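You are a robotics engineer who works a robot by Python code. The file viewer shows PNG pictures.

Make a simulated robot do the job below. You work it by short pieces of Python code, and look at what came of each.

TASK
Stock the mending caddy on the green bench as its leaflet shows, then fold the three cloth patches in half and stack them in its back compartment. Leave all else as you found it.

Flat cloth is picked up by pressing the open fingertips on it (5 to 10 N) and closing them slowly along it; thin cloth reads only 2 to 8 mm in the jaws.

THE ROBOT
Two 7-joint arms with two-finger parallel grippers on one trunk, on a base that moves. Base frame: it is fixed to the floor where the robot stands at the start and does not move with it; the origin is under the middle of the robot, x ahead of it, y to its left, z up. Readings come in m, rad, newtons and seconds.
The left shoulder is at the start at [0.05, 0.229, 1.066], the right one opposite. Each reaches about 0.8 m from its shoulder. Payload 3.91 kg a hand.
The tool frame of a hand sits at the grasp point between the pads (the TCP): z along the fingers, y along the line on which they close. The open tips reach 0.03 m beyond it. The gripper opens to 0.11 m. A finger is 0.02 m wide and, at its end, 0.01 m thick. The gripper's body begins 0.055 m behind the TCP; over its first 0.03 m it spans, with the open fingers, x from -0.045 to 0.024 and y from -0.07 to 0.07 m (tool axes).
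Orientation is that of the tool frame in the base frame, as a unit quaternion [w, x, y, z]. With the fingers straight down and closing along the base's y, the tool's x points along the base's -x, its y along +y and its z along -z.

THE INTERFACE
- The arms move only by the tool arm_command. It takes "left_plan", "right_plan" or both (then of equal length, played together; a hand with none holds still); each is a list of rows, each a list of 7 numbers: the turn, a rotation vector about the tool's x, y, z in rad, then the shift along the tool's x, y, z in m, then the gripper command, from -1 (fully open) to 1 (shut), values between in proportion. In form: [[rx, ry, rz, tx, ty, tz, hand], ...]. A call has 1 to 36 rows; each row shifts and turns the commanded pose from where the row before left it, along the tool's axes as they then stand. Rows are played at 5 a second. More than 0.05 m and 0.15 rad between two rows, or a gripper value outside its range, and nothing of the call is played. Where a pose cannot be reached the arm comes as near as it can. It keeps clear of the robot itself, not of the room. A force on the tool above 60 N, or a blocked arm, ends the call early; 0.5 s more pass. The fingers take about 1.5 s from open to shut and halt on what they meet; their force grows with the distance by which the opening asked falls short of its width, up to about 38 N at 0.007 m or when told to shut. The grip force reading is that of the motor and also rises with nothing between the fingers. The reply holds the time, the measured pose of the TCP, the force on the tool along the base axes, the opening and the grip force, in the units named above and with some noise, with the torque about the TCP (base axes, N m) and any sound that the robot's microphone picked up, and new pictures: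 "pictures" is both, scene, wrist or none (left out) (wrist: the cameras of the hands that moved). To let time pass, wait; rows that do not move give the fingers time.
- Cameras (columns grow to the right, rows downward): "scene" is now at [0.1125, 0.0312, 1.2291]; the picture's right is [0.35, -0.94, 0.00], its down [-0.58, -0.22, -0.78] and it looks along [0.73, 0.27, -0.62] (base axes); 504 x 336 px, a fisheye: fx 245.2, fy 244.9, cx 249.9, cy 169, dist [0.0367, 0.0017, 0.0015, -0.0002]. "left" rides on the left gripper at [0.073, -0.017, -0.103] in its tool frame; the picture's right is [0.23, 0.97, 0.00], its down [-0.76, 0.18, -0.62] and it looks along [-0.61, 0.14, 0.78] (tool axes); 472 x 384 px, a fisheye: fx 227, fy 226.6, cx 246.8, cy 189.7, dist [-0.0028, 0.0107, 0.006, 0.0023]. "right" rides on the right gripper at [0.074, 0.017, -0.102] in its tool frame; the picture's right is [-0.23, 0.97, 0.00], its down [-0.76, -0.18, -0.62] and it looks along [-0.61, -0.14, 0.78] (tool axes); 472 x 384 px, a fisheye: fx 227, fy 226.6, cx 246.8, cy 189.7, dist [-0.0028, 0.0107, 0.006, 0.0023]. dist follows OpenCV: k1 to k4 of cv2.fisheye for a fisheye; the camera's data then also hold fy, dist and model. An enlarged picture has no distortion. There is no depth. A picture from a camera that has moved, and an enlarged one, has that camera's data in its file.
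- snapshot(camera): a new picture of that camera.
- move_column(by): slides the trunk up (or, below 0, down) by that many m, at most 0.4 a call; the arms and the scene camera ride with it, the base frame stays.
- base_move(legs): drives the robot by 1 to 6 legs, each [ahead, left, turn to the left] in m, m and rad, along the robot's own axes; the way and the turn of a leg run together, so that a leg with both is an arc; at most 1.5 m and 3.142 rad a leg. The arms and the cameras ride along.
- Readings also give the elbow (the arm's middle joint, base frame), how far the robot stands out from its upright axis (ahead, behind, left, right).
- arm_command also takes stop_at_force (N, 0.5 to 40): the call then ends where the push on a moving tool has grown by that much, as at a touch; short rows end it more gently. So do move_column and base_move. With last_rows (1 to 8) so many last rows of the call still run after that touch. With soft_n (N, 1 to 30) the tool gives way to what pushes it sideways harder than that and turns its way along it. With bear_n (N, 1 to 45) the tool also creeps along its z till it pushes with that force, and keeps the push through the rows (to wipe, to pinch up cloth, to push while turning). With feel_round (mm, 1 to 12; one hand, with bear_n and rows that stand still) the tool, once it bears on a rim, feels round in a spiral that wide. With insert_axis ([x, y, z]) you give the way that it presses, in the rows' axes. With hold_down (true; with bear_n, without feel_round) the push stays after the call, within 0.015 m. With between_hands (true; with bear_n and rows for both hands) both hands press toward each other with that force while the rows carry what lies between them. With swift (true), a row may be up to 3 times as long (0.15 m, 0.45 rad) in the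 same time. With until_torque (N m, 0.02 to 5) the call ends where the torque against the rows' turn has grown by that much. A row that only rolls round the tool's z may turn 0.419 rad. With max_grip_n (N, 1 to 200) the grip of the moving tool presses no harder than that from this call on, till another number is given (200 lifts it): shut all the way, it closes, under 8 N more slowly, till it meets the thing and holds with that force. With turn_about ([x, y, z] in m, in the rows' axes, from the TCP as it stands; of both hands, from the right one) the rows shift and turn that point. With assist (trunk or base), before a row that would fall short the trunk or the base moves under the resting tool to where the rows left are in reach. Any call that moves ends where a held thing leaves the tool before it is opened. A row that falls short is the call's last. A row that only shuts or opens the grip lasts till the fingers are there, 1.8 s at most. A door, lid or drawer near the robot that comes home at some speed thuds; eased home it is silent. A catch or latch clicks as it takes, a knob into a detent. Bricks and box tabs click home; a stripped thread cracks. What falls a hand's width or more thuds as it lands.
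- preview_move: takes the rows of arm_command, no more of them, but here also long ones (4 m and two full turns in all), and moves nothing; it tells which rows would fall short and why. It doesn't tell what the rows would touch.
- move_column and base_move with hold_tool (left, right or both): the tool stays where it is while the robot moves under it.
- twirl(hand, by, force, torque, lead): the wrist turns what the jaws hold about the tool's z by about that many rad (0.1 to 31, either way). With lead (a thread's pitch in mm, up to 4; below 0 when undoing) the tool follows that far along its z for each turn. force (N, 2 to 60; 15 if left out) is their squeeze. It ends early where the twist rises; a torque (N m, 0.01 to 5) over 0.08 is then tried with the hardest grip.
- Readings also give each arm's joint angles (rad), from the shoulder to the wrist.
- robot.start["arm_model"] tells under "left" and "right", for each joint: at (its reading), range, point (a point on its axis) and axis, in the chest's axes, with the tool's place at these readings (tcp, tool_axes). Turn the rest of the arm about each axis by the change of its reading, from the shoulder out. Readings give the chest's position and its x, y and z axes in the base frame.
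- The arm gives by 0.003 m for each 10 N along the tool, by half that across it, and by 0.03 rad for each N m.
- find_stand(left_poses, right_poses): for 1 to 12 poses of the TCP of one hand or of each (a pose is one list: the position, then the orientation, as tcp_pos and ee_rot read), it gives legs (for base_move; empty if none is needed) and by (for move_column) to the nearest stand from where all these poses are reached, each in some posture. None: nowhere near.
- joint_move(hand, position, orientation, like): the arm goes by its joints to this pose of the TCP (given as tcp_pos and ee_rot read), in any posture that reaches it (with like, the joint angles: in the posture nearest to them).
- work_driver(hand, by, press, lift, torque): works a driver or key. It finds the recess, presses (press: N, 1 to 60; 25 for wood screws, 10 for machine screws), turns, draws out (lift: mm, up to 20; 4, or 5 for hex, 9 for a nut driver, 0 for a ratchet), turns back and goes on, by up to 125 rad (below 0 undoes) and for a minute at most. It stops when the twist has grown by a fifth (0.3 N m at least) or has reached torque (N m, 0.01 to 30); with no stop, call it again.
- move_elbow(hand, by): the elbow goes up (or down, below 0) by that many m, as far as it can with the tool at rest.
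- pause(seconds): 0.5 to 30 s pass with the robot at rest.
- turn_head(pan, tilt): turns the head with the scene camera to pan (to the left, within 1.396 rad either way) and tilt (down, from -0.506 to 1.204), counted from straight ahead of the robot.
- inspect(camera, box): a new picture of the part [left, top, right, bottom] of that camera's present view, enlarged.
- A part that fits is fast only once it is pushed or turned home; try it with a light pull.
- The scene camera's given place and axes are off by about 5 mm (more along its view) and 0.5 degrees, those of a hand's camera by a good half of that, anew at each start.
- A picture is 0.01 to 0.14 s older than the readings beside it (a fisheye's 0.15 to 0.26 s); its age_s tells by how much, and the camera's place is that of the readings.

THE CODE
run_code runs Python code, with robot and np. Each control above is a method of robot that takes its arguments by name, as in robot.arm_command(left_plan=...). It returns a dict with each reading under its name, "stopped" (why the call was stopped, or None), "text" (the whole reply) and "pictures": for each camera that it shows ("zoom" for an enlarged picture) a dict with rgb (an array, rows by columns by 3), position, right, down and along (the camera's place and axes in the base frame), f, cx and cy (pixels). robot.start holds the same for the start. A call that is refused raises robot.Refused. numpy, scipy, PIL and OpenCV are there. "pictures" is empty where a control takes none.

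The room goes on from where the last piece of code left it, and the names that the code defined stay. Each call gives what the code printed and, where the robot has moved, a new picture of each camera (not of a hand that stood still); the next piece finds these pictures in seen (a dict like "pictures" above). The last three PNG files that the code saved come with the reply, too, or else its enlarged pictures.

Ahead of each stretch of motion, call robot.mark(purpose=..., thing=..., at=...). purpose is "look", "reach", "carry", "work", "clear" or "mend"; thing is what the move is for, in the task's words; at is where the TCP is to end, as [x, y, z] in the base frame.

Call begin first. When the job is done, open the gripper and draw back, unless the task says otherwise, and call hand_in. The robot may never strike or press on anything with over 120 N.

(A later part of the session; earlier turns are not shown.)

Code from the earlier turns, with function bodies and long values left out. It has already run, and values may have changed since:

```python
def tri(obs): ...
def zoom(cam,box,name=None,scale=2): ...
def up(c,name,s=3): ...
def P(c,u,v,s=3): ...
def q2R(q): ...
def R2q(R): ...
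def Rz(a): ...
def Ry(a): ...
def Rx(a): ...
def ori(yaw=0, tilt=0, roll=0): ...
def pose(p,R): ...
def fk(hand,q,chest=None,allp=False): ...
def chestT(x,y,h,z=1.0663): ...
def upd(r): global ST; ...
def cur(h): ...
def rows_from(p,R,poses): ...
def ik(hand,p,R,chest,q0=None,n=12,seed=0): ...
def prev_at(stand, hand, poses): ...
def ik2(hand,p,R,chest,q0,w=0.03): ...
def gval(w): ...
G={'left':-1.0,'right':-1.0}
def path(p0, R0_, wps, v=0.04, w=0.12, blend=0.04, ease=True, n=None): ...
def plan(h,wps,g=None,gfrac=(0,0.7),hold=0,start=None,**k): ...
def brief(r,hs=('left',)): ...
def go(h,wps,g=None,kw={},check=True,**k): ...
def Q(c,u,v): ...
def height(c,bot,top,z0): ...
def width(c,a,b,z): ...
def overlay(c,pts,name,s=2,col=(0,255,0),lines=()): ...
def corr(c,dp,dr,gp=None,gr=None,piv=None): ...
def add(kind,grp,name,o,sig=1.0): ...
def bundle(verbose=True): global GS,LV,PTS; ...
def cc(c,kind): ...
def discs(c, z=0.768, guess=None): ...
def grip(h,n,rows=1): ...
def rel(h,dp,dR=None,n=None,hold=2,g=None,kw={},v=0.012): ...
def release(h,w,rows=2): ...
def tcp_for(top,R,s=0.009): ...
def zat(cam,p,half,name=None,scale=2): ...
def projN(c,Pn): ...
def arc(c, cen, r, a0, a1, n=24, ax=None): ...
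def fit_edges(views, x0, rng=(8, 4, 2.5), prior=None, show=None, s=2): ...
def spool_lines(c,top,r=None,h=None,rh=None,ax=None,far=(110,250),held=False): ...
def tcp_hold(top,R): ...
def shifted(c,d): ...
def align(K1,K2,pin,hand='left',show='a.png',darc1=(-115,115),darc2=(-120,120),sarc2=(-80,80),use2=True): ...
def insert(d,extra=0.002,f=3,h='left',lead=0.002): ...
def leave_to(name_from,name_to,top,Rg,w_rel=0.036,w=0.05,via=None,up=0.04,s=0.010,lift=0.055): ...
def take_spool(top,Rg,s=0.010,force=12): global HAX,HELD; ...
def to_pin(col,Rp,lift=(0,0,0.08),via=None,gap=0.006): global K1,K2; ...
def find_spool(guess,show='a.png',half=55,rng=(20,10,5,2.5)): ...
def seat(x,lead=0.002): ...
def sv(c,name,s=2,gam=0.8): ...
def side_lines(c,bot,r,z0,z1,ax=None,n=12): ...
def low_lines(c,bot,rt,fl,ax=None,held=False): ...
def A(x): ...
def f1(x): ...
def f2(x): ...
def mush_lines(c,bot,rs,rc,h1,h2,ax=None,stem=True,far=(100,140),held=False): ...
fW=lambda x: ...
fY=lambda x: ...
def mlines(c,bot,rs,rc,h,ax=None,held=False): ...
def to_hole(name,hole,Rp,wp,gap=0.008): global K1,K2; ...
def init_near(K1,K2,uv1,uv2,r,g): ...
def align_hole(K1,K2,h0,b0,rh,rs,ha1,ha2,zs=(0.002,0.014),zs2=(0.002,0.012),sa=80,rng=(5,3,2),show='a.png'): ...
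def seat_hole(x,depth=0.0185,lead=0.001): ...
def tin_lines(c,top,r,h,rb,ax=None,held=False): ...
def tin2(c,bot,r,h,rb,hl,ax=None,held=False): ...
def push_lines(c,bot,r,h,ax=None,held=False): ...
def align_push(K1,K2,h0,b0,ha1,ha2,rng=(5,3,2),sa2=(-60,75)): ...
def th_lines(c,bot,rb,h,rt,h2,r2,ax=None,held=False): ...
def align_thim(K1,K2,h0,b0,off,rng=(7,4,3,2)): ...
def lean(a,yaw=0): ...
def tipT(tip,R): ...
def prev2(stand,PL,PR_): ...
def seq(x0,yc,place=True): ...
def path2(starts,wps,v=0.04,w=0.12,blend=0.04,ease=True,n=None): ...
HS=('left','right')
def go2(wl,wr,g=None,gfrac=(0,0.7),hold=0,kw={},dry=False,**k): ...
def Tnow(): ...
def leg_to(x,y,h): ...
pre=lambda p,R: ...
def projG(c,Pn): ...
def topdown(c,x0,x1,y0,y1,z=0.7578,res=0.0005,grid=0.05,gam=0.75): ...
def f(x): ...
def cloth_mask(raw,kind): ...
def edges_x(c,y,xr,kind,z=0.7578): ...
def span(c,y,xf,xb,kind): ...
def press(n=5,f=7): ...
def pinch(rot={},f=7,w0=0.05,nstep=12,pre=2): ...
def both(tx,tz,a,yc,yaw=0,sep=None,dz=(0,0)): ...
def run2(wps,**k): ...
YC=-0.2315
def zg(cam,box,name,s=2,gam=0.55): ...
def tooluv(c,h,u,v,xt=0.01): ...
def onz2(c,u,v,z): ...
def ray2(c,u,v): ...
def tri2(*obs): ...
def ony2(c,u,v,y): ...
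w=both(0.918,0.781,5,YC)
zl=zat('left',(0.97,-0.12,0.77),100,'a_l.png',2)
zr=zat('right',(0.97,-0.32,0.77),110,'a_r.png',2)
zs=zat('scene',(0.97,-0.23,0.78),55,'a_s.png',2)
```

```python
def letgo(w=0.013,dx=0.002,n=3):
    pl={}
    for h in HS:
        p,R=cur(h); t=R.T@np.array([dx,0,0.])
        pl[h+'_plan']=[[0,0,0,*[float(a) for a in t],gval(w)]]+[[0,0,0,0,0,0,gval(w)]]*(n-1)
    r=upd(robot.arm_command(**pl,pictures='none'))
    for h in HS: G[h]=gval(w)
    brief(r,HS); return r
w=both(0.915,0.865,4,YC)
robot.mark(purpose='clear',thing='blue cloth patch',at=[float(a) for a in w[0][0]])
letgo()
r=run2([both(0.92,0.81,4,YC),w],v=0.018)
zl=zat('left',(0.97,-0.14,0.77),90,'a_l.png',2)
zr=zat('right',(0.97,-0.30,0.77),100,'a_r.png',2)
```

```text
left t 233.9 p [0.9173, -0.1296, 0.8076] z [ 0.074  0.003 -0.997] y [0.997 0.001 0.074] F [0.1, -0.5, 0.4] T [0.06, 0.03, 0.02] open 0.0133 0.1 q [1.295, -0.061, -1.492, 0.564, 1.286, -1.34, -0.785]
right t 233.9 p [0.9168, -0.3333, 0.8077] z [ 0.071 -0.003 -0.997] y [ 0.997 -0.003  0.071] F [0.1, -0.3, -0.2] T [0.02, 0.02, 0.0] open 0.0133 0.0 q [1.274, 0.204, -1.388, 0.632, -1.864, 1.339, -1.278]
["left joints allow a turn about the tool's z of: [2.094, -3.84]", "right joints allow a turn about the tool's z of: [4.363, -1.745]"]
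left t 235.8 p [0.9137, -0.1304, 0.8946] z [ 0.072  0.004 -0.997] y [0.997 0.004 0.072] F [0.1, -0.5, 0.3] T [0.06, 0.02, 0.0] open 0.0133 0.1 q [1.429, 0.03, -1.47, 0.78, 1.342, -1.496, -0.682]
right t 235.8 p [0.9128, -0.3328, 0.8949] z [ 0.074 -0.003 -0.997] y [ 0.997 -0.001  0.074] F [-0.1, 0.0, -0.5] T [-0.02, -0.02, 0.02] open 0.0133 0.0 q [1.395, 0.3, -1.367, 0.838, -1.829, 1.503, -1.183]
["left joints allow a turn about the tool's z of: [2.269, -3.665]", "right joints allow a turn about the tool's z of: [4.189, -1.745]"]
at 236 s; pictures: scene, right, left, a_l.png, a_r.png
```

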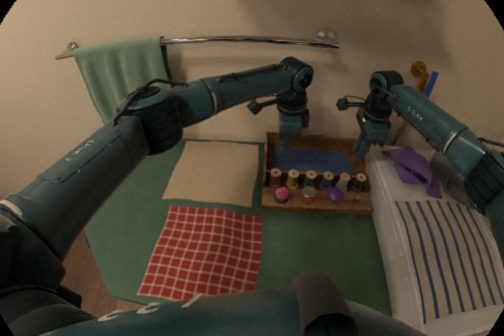

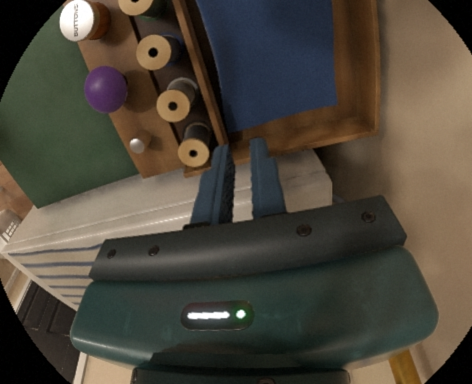

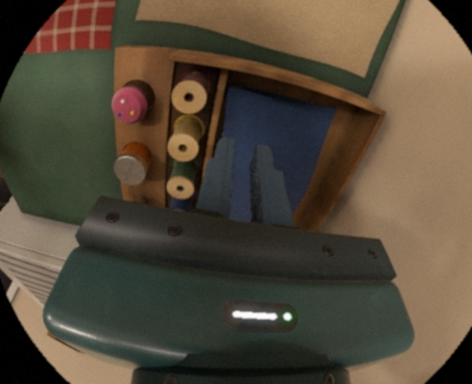

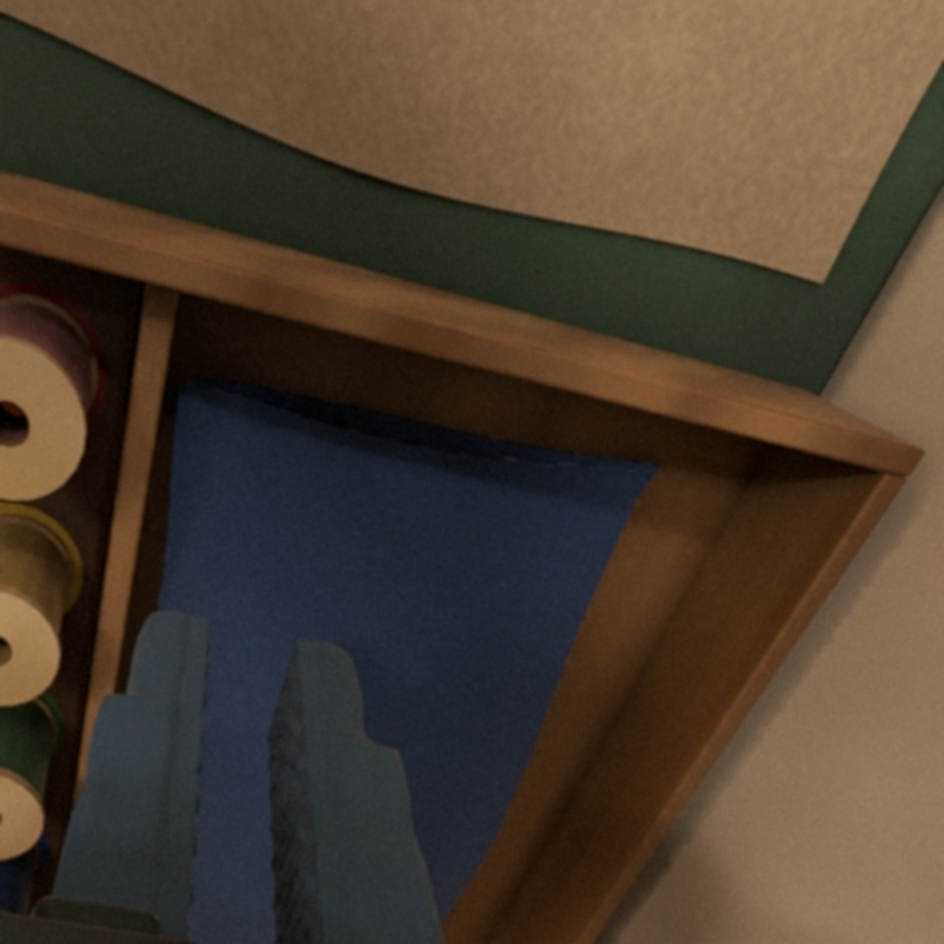

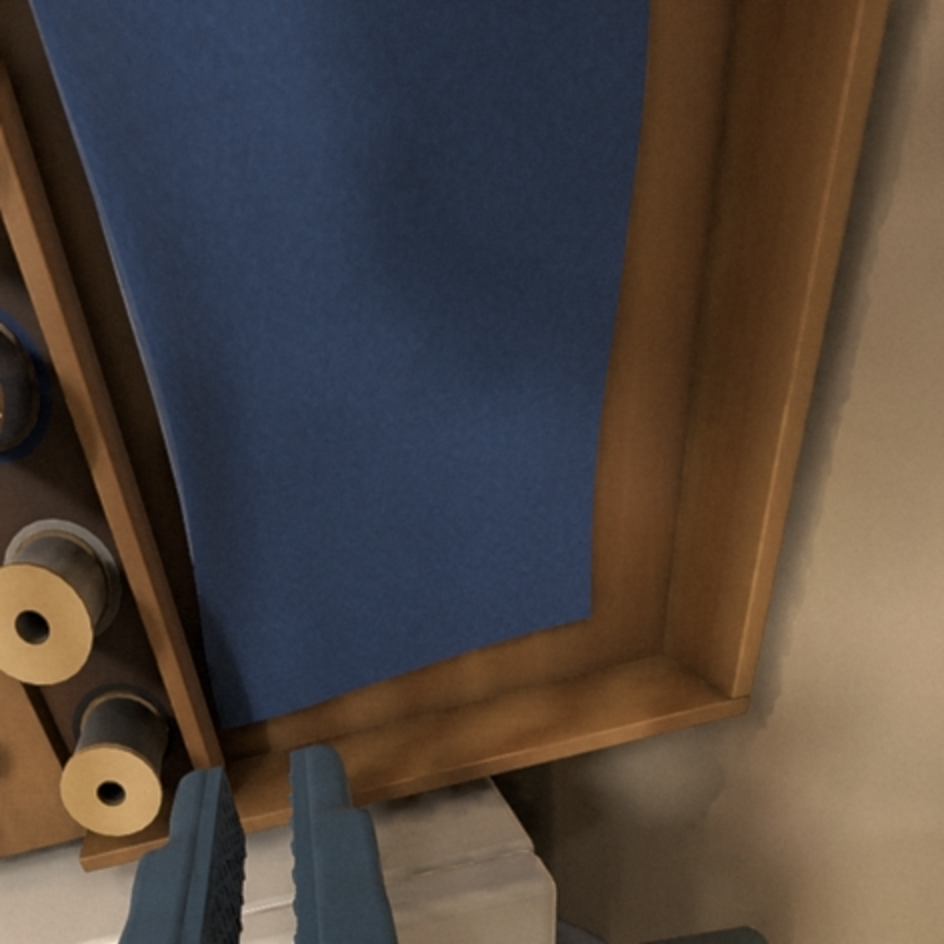

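```python
print('blue',onz2(zl,660,465,0.767),onz2(zl,182,388,0.768),onz2(zr,591,617,0.767),onz2(zr,218,730,0.768))
w=both(0.6505,0.87,0,0.048,yaw=-2.5,sep=0.204)
robot.mark(purpose='reach',thing='red cloth patch',at=[0.655,0.15,0.7925])
r=run2([w],g=gval(0.05),v=0.035,hold=1)
cl=cc(robot.snapshot(camera='left')['pictures']['left'],'left'); cr=cc(robot.snapshot(camera='right')['pictures']['right'],'right')
il,rawl,xs,ys=topdown(cl,0.50,0.81,-0.10,0.21); ir,rawr,_,_=topdown(cr,0.50,0.81,-0.10,0.21)
from PIL import Image
Image.fromarray(np.hstack([il,ir])).save('td.png')
```

```text
blue [ 1.0271 -0.1026  0.767 ] [ 0.903  -0.1103  0.768 ] [ 1.0272 -0.3504  0.767 ] [ 0.898 -0.356  0.768]
left t 239.0 p [0.6546, 0.1507, 0.8989] z [-0.    -0.003 -1.   ] y [ 0.999 -0.042  0.   ] F [0.1, -0.3, 0.5] T [0.04, 0.0, 0.0] open 0.0498 0.1 q [1.244, 1.321, -1.422, 2.363, 1.396, -1.506, -0.435]
right t 239.0 p [0.6458, -0.0537, 0.9015] z [-0.006  0.006 -1.   ] y [ 0.999 -0.042 -0.006] F [0.3, -0.4, 0.1] T [0.04, 0.04, 0.01] open 0.0498 0.0 q [1.276, 0.056, -1.456, 1.787, -1.834, 1.721, 0.03]
["left joints allow a turn about the tool's z of: [2.443, -3.316]", "right joints allow a turn about the tool's z of: [2.967, -2.967]"]
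at 239 s; pictures: scene, right, left, td.png
```

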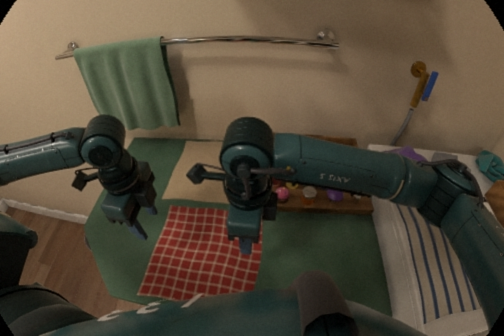

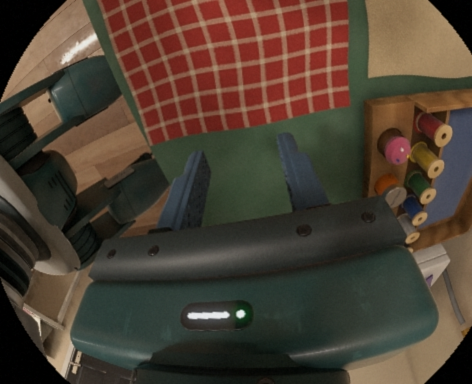

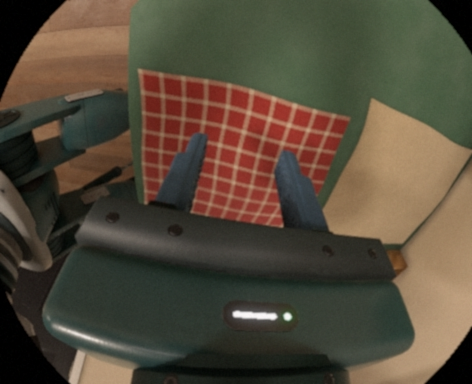

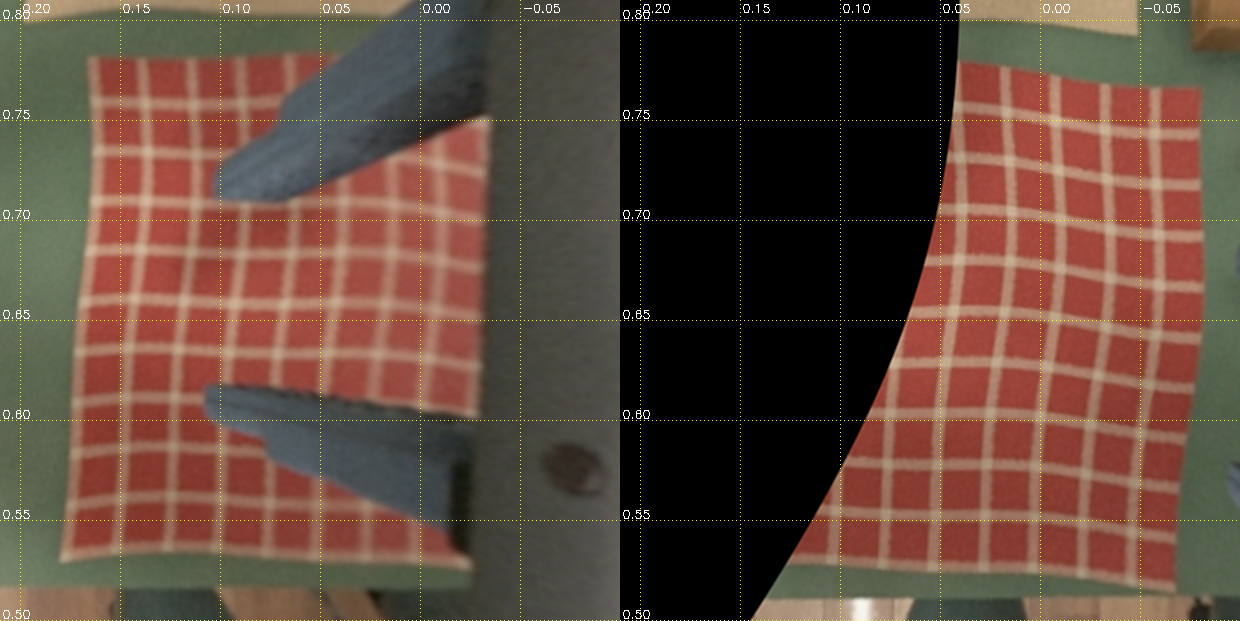

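```python
def red_edge(c,y,x0,sg):
    _,raw,xs,ys=topdown(c,x0-0.012,x0+0.012,y-0.008,y+0.008,grid=0); f=raw.astype(float); q=(f[...,0]/(f[...,1]+1)).mean(1)
    m=q>1.0
    if sg<0: xs,m=xs[::-1],m[::-1]
    i=np.argmax(~m); return xs[i]
print('L',red_edge(cl,0.155,0.532,1),red_edge(cl,0.142,0.781,-1),'R',red_edge(cr,-0.047,0.519,1),red_edge(cr,-0.058,0.766,-1))
a,_,_,_=topdown(cl,0.62,0.69,0.11,0.19,res=0.00015,grid=0.01); b,_,_,_=topdown(cr,0.61,0.68,-0.10,-0.02,res=0.00015,grid=0.01)
n=min(len(a),len(b)); Image.fromarray(np.hstack([a[:n],b[:n]])).save('td.png')
```

```text
L 0.5305000000000015 0.7835000000000011 R 0.5150000000000018 0.7680000000000011
at 239 s; pictures: td.png
```

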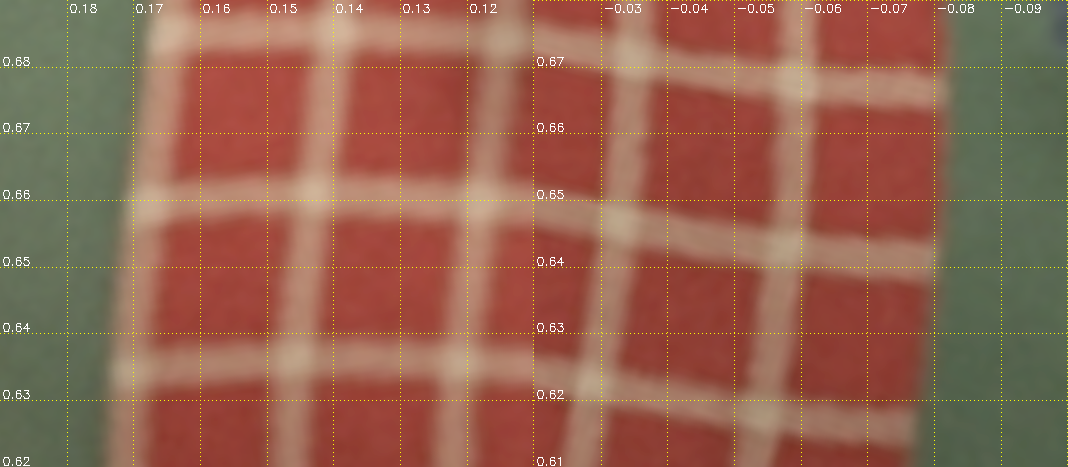

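```python
Rr=lean(0,-4.6)
pL=np.array([0.6572,0.148,0.7935]); pR=np.array([0.6408,-0.057,0.7935])
r=go2([(pL+[0,0,0.02],Rr),(pL,Rr)],[(pR+[0,0,0.02],Rr),(pR,Rr)],v=0.018,kw=dict(max_grip_n=200))
r=press(6,7)
```

```text
left t 241.0 p [0.6574, 0.1473, 0.7938] z [-0.003  0.    -1.   ] y [ 0.996 -0.086 -0.003] F [0.2, -0.4, 0.1] T [0.06, 0.04, -0.01] open 0.0498 0.0 q [1.068, 1.22, -1.6, 2.213, 1.122, -1.285, -0.457]
right t 241.0 p [0.6411, -0.0574, 0.7941] z [-0.004 -0.001 -1.   ] y [ 0.997 -0.081 -0.004] F [-0.2, -0.1, 0.6] T [-0.01, 0.05, 0.0] open 0.0498 0.1 q [1.122, 0.075, -1.632, 1.696, -2.023, 1.541, 0.016]
["left joints allow a turn about the tool's z of: [2.618, -3.491]", "right joints allow a turn about the tool's z of: [3.491, -3.142]"]
left t 242.3 p [0.657, 0.1469, 0.7916] z [ 0.001  0.001 -1.   ] y [ 0.996 -0.086  0.001] F [-1.4, 0.5, 7.9] T [0.16, -0.11, 0.02] open 0.0498 0.1 q [1.061, 1.216, -1.602, 2.211, 1.108, -1.281, -0.452]
right t 242.3 p [0.6408, -0.0574, 0.7937] z [-0.    -0.003 -1.   ] y [ 0.997 -0.081  0.   ] F [-0.1, -1.3, 7.0] T [-0.05, 0.05, -0.01] open 0.0498 0.1 q [1.122, 0.073, -1.634, 1.695, -2.026, 1.539, 0.017]
["left joints allow a turn about the tool's z of: [2.618, -3.491]", "right joints allow a turn about the tool's z of: [3.491, -3.142]"]
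at 242 s; pictures: scene, right, left
```

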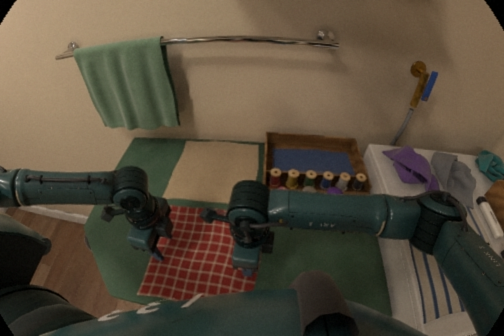

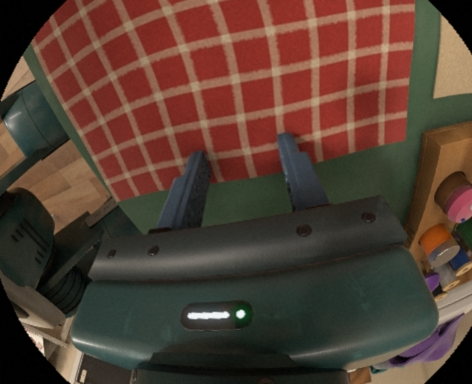

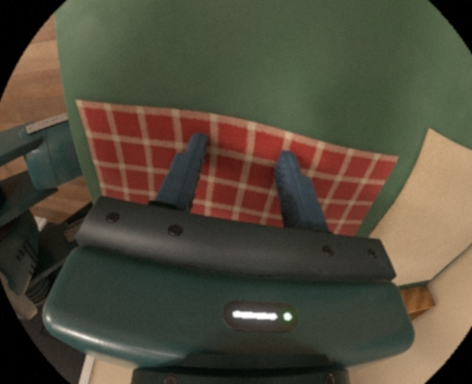

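```python
robot.mark(purpose='work',thing='red cloth patch',at=[0.657,0.147,0.792])
r=pinch(rot={'left':[0.003,-0.006,0]},nstep=6)
zl=zg('left',[170,80,330,210],'a_l.png',2,0.75)
zr=zg('right',[160,90,320,220],'a_r.png',2,0.75)
```

```text
left t 245.7 p [0.6575, 0.1468, 0.7915] z [ 0.002  0.004 -1.   ] y [ 0.996 -0.086  0.001] F [-0.8, 0.5, 7.9] T [0.11, -0.02, 0.01] open 0.0025 33.1 q [1.059, 1.213, -1.599, 2.21, 1.108, -1.283, -0.454]
right t 245.7 p [0.6407, -0.0572, 0.7936] z [ 0.004  0.004 -1.   ] y [ 0.997 -0.078  0.004] F [-0.6, 0.6, 8.3] T [-0.03, 0.05, -0.01] open 0.0025 33.6 q [1.122, 0.077, -1.634, 1.702, -2.032, 1.534, 0.016]
["left joints allow a turn about the tool's z of: [2.618, -3.491]", "right joints allow a turn about the tool's z of: [3.491, -3.142]"]
at 246 s; pictures: scene, right, left, a_l.png, a_r.png
```

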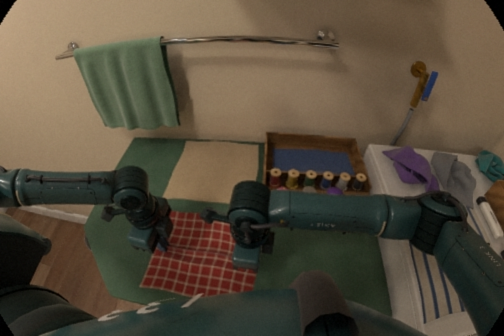

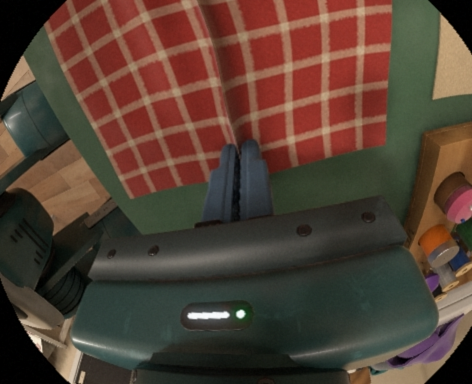

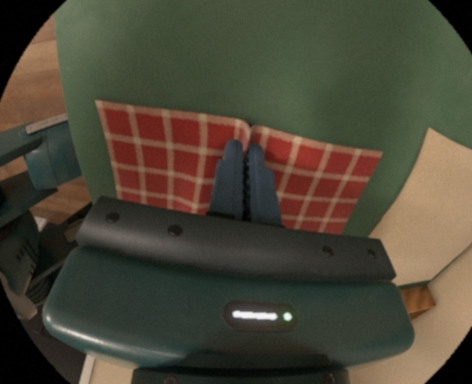

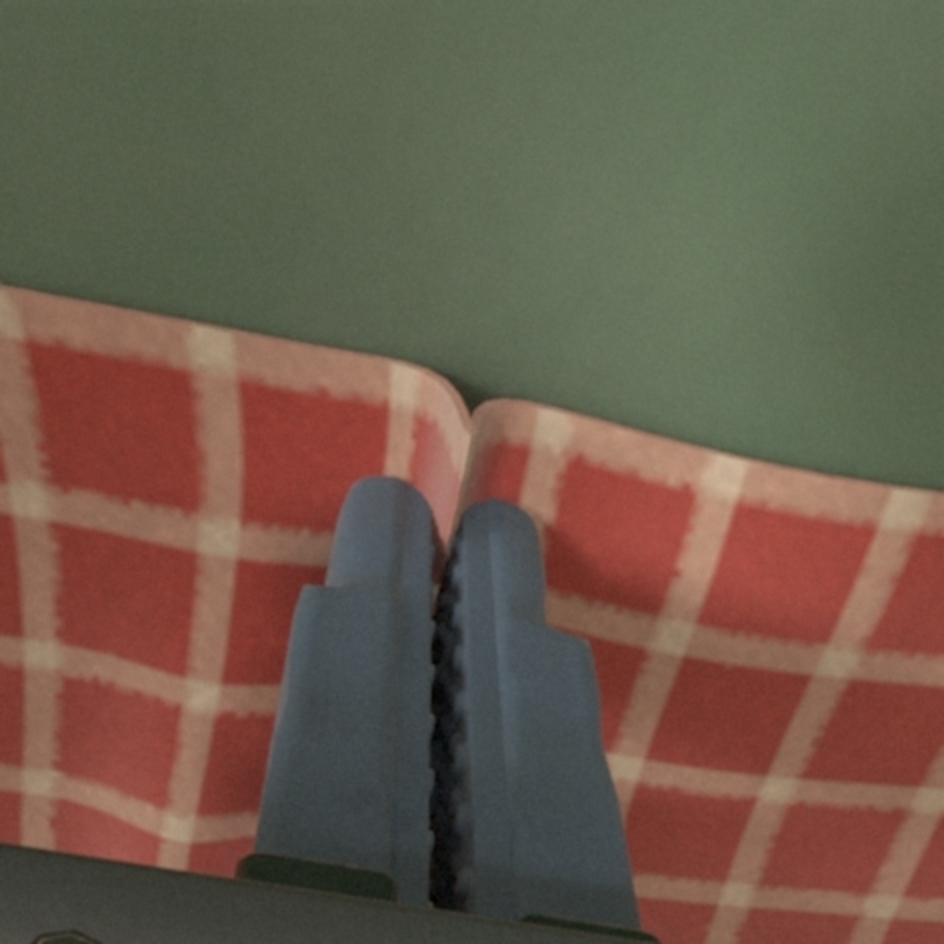

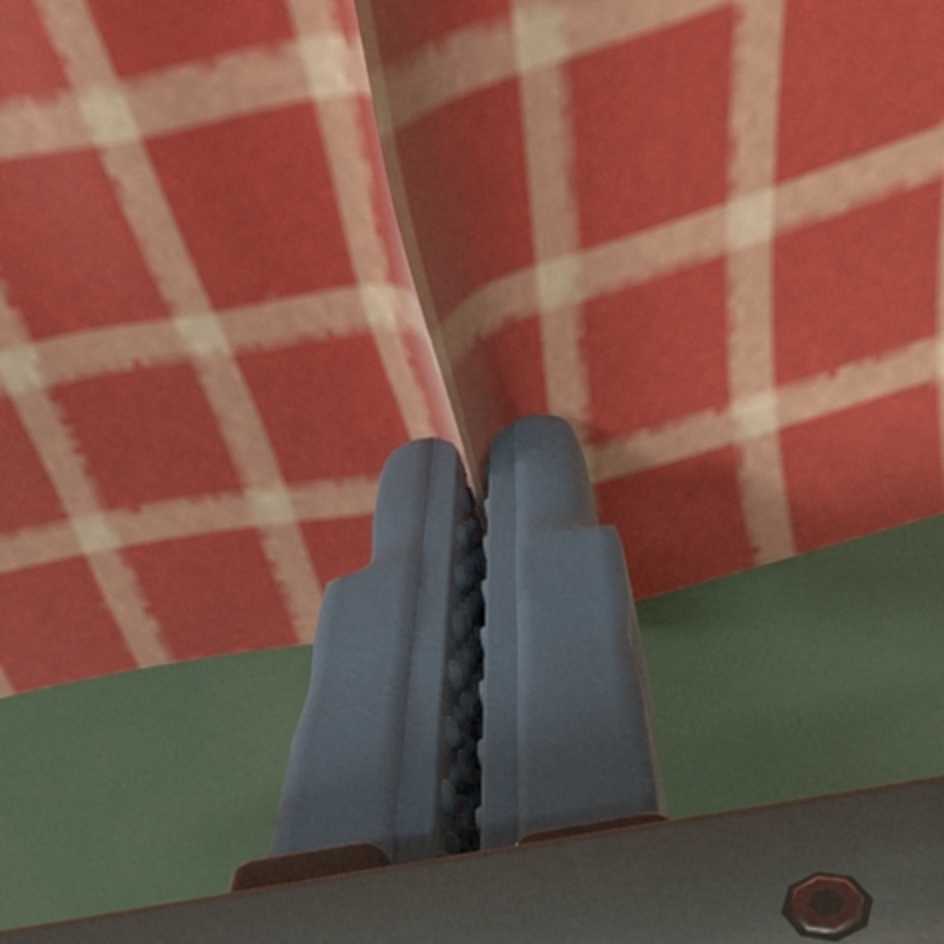

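```python
pl_,pr_=cur('left')[0],cur('right')[0]; SEP=float(np.linalg.norm((pl_-pr_)[:2])); cm=(pl_+pr_)/2; yw=-np.degrees(np.arctan2(pl_[0]-pr_[0],pl_[1]-pr_[1])); print(SEP,cm,yw)
dz=(-0.001,0.001)
robot.mark(purpose='work',thing='red cloth patch',at=[0.67,0.14,0.975])
r=run2([both(cm[0],0.872,0,cm[1],yaw=yw,dz=dz),both(cm[0]+0.015,0.945,3,cm[1]-0.012,yaw=yw*0.8,dz=dz)],v=0.018,hold=1)
zs=zat('scene',(0.665,0.03,0.88),85,'a_s.png',2)
zl=zg('left',[170,50,330,210],'a_l.png',2,0.75)
```

```text
0.20469059577811582 [0.6491 0.0448 0.7925] -4.707852244372204
left t 248.6 p [0.6681, 0.1366, 0.972] z [ 0.052 -0.006 -0.999] y [ 0.997 -0.063  0.052] F [-0.2, -1.1, 0.1] T [0.08, 0.01, 0.0] open 0.0023 33.4 q [1.391, 1.265, -1.297, 2.365, 1.559, -1.658, -0.407]
right t 248.6 p [0.6569, -0.0685, 0.9721] z [ 0.046 -0.009 -0.999] y [ 0.997 -0.069  0.047] F [0.2, 0.5, -0.5] T [-0.01, 0.05, 0.0] open 0.0025 33.8 q [1.494, 0.093, -1.44, 1.827, -1.662, 1.719, 0.082]
["left joints allow a turn about the tool's z of: [2.443, -3.316]", "right joints allow a turn about the tool's z of: [2.967, -2.967]"]
at 249 s; pictures: scene, right, left, a_s.png, a_l.png
```

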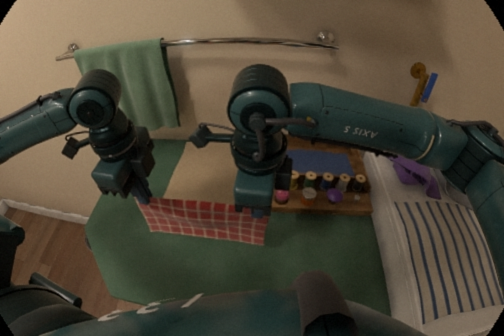

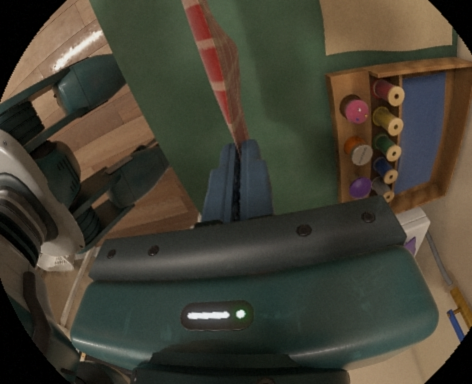

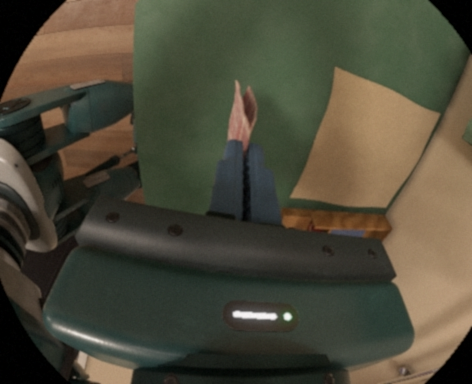

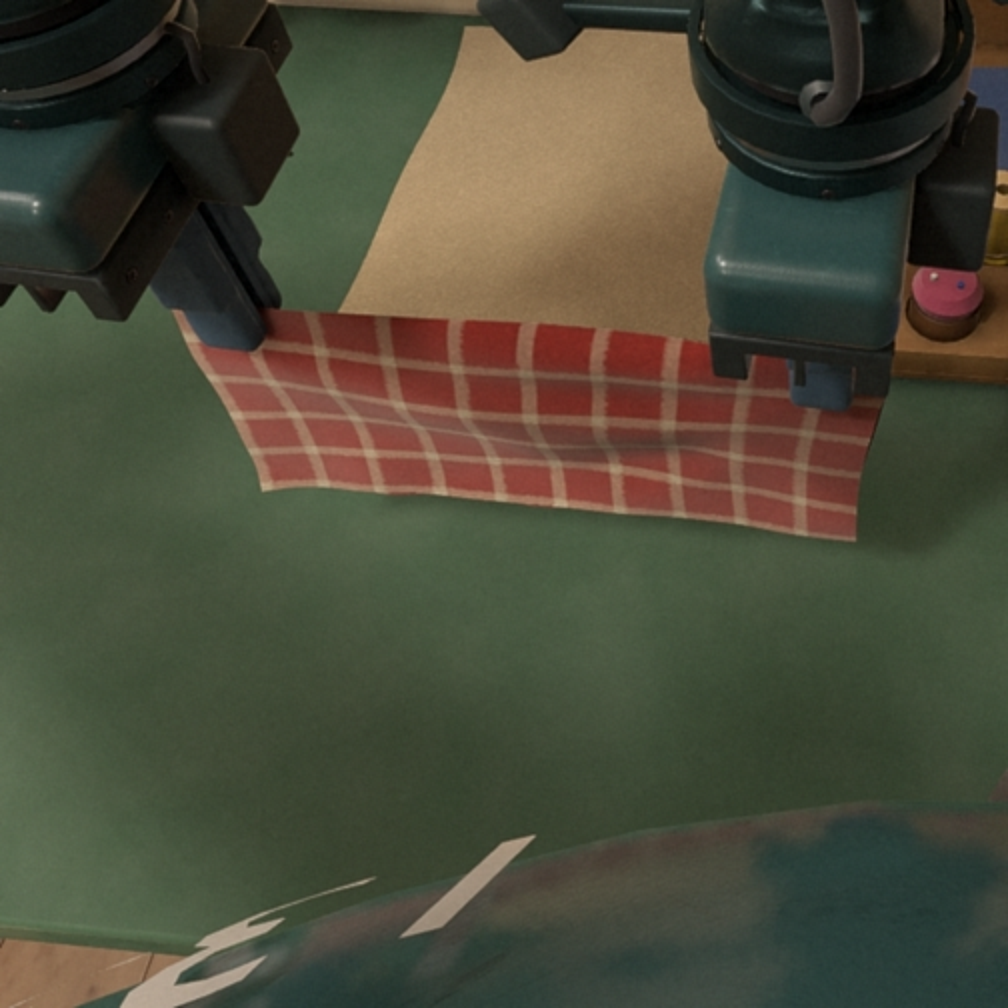

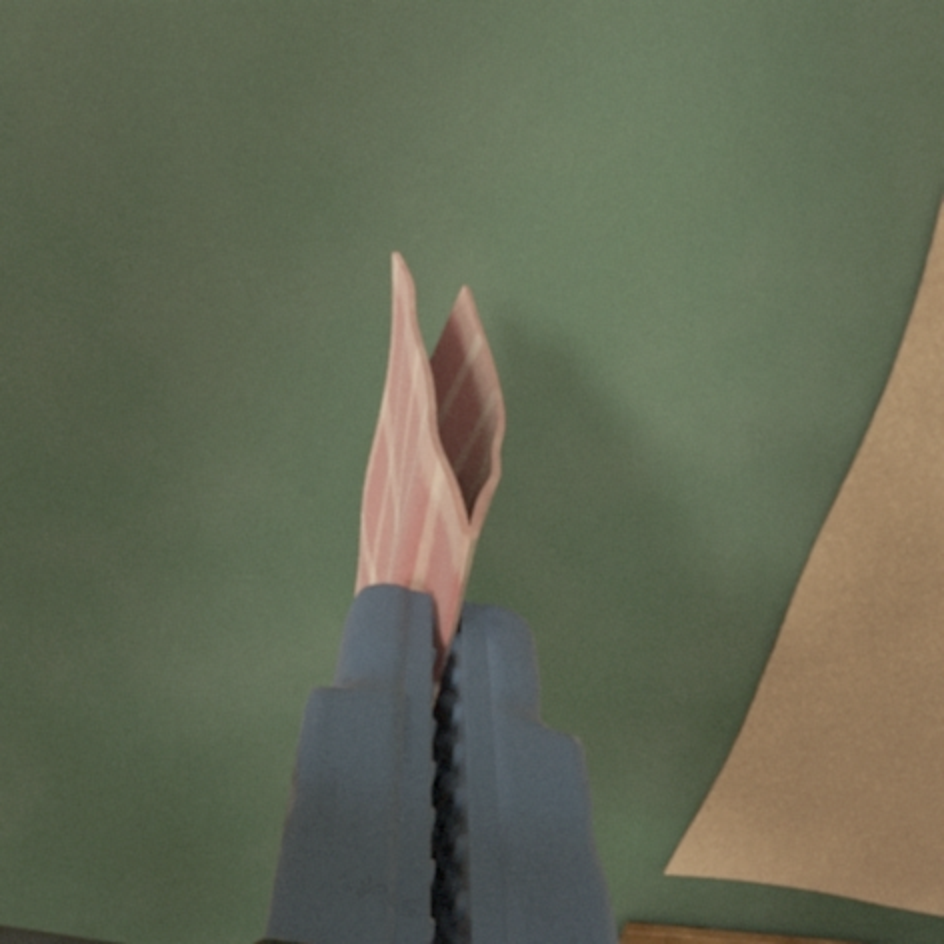

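```python
print('near L',tri2((zl,397,253),(zs,262,491)),'tips',cur('left')[0]+0.03*cur('left')[1][:,2])
w=both(1.036,0.895,38,YC,dz=dz)
robot.mark(purpose='carry',thing='red cloth patch',at=[float(a) for a in both(0.9175,0.781,4,YC)[0][0]])
r=run2([both(0.78,0.958,18,-0.12,yaw=-1.5,dz=dz),both(0.94,0.958,33,YC,dz=dz),both(1.015,0.925,38,YC,dz=dz),w],v=0.024,hold=2)
zl=zat('left',(1.03,-0.12,0.82),80,'a_l.png',2)
zs=zat('scene',(1.0,-0.23,0.80),55,'a_s.png',2)
```

```text
near L (array([0.6629, 0.1622, 0.8253]), [0.0002, 0.0002]) tips [0.6697 0.1364 0.942 ]
left t 254.6 p [1.0176, -0.1292, 0.9188] z [ 0.617  0.001 -0.787] y [0.787 0.006 0.617] F [-0.2, -1.7, 0.5] T [-0.01, 0.05, -0.01] open 0.0023 33.4 q [1.419, 0.03, -1.501, 0.77, 0.86, -1.112, -0.539]
right t 254.6 p [1.0172, -0.3331, 0.9212] z [ 0.616 -0.001 -0.787] y [0.787 0.002 0.616] F [-0.5, 2.2, -2.3] T [-0.08, -0.19, -0.03] open 0.0025 33.7 q [1.403, 0.293, -1.429, 0.812, -2.039, 0.92, -1.096]
["left joints allow a turn about the tool's z of: [2.443, -4.014]", "right joints allow a turn about the tool's z of: [4.363, -1.92]"]
at 256 s; pictures: scene, right, left, a_l.png, a_s.png
```

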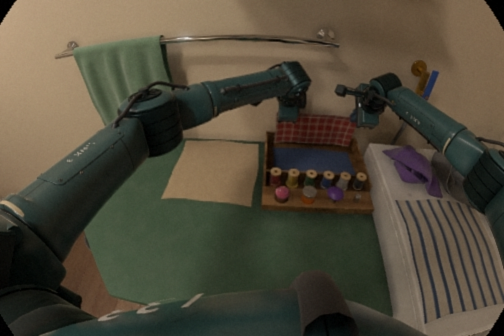

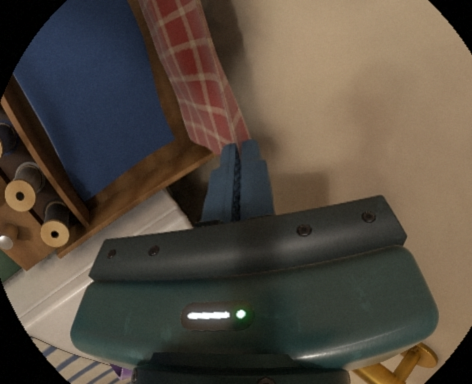

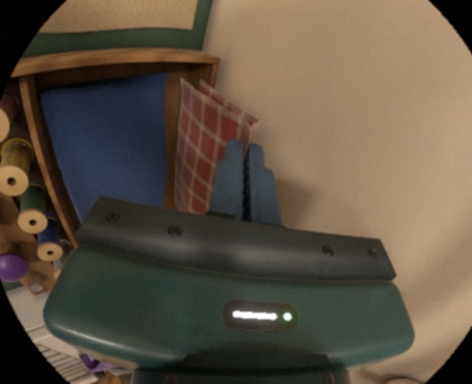

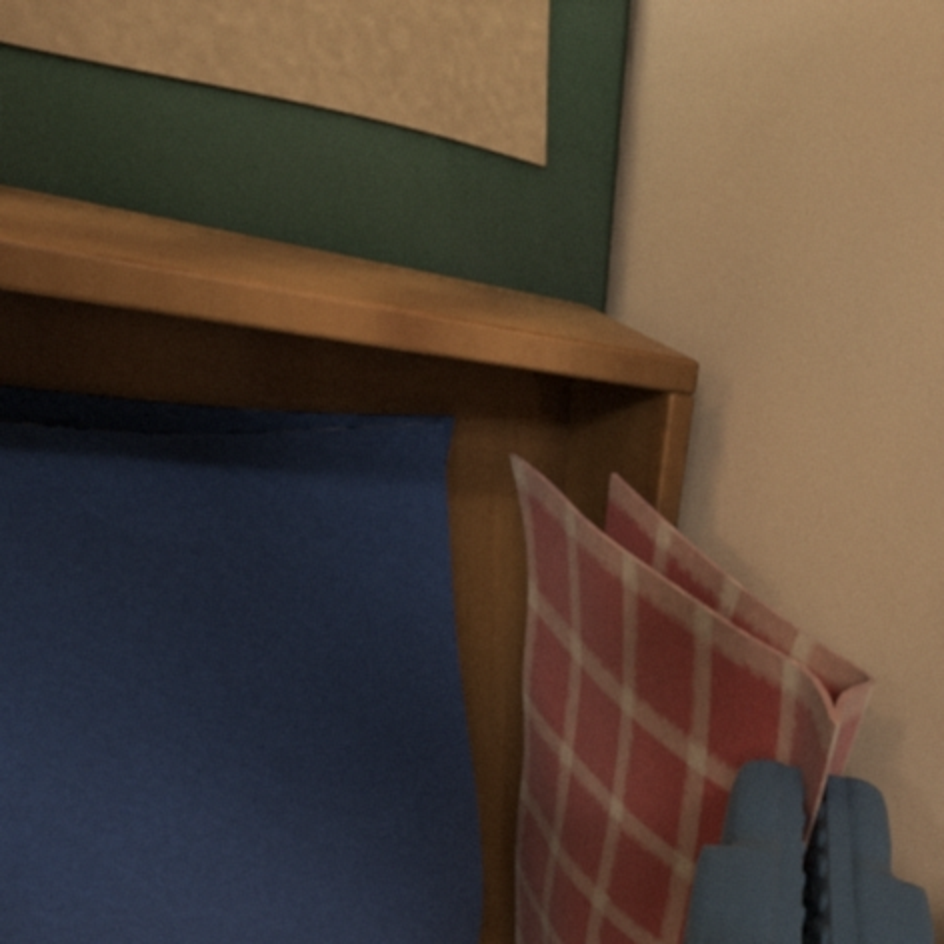

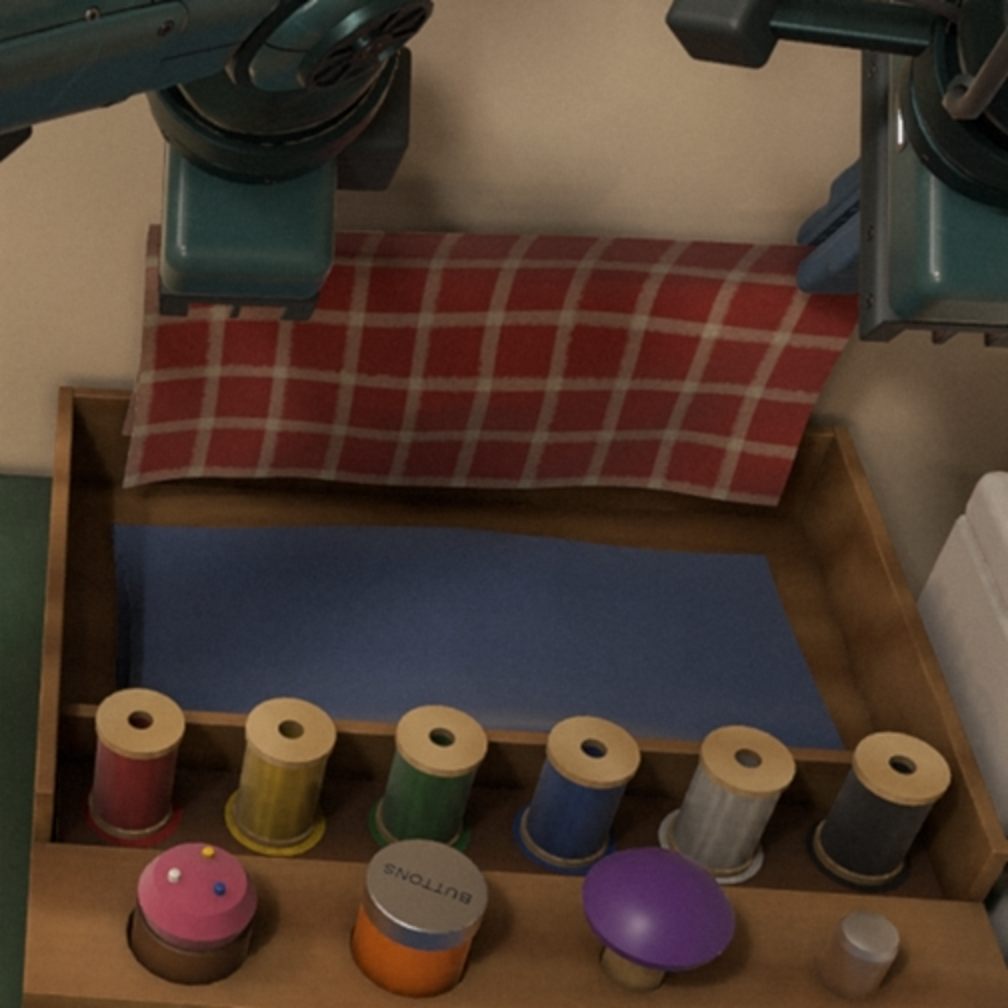

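```python
print('near L',tri2((zl,512,455),(zs,124,487)),'far L',tri2((zl,613,475),(zs,122,434)))
print('near R',ony2(zs,778,505,-0.355))
```

```text
near L (array([ 1.0377, -0.107 ,  0.7763]), [0.0002, 0.0002]) far L (array([ 1.0555, -0.1055,  0.7887]), [0.0004, 0.0004])
near R [ 1.0365 -0.355   0.7863]
at 256 s; pictures: none, as the robot has not moved
```

```python
sw=[(1.040,0.880,38),(1.015,0.867,36),(0.991,0.853,32),(0.962,0.831,24),(0.941,0.813,17),(0.925,0.795,10),(0.9175,0.780,4)]
r=run2([both(a,b,c,YC,dz=(dz if i<5 else (0,0))) for i,(a,b,c) in enumerate(sw)],v=0.0105,w=0.07,blend=0.005)
zl=zat('left',(0.97,-0.12,0.77),100,'a_l.png',2)
zr=zat('right',(0.97,-0.32,0.77),110,'a_r.png',2)
zs=zat('scene',(0.97,-0.23,0.78),55,'a_s.png',2)
```

```text
left t 259.6 p [0.9157, -0.1293, 0.8093] z [ 0.072  0.001 -0.997] y [ 0.997 -0.001  0.072] F [-0.3, -2.6, 1.0] T [0.02, -0.08, 0.01] open 0.0023 32.8 q [1.271, -0.047, -1.4, 0.6, 1.196, -1.377, -0.78]
right t 259.6 p [0.9157, -0.3342, 0.8106] z [ 0.075  0.002 -0.997] y [0.997 0.004 0.075] F [0.2, 2.1, -0.1] T [0.06, -0.04, 0.01] open 0.0025 33.9 q [1.302, 0.229, -1.464, 0.665, -1.791, 1.321, -1.265]
["left joints allow a turn about the tool's z of: [2.094, -3.84]", "right joints allow a turn about the tool's z of: [4.363, -1.745]"]
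at 260 s; pictures: scene, right, left, a_l.png, a_r.png, a_s.png
```

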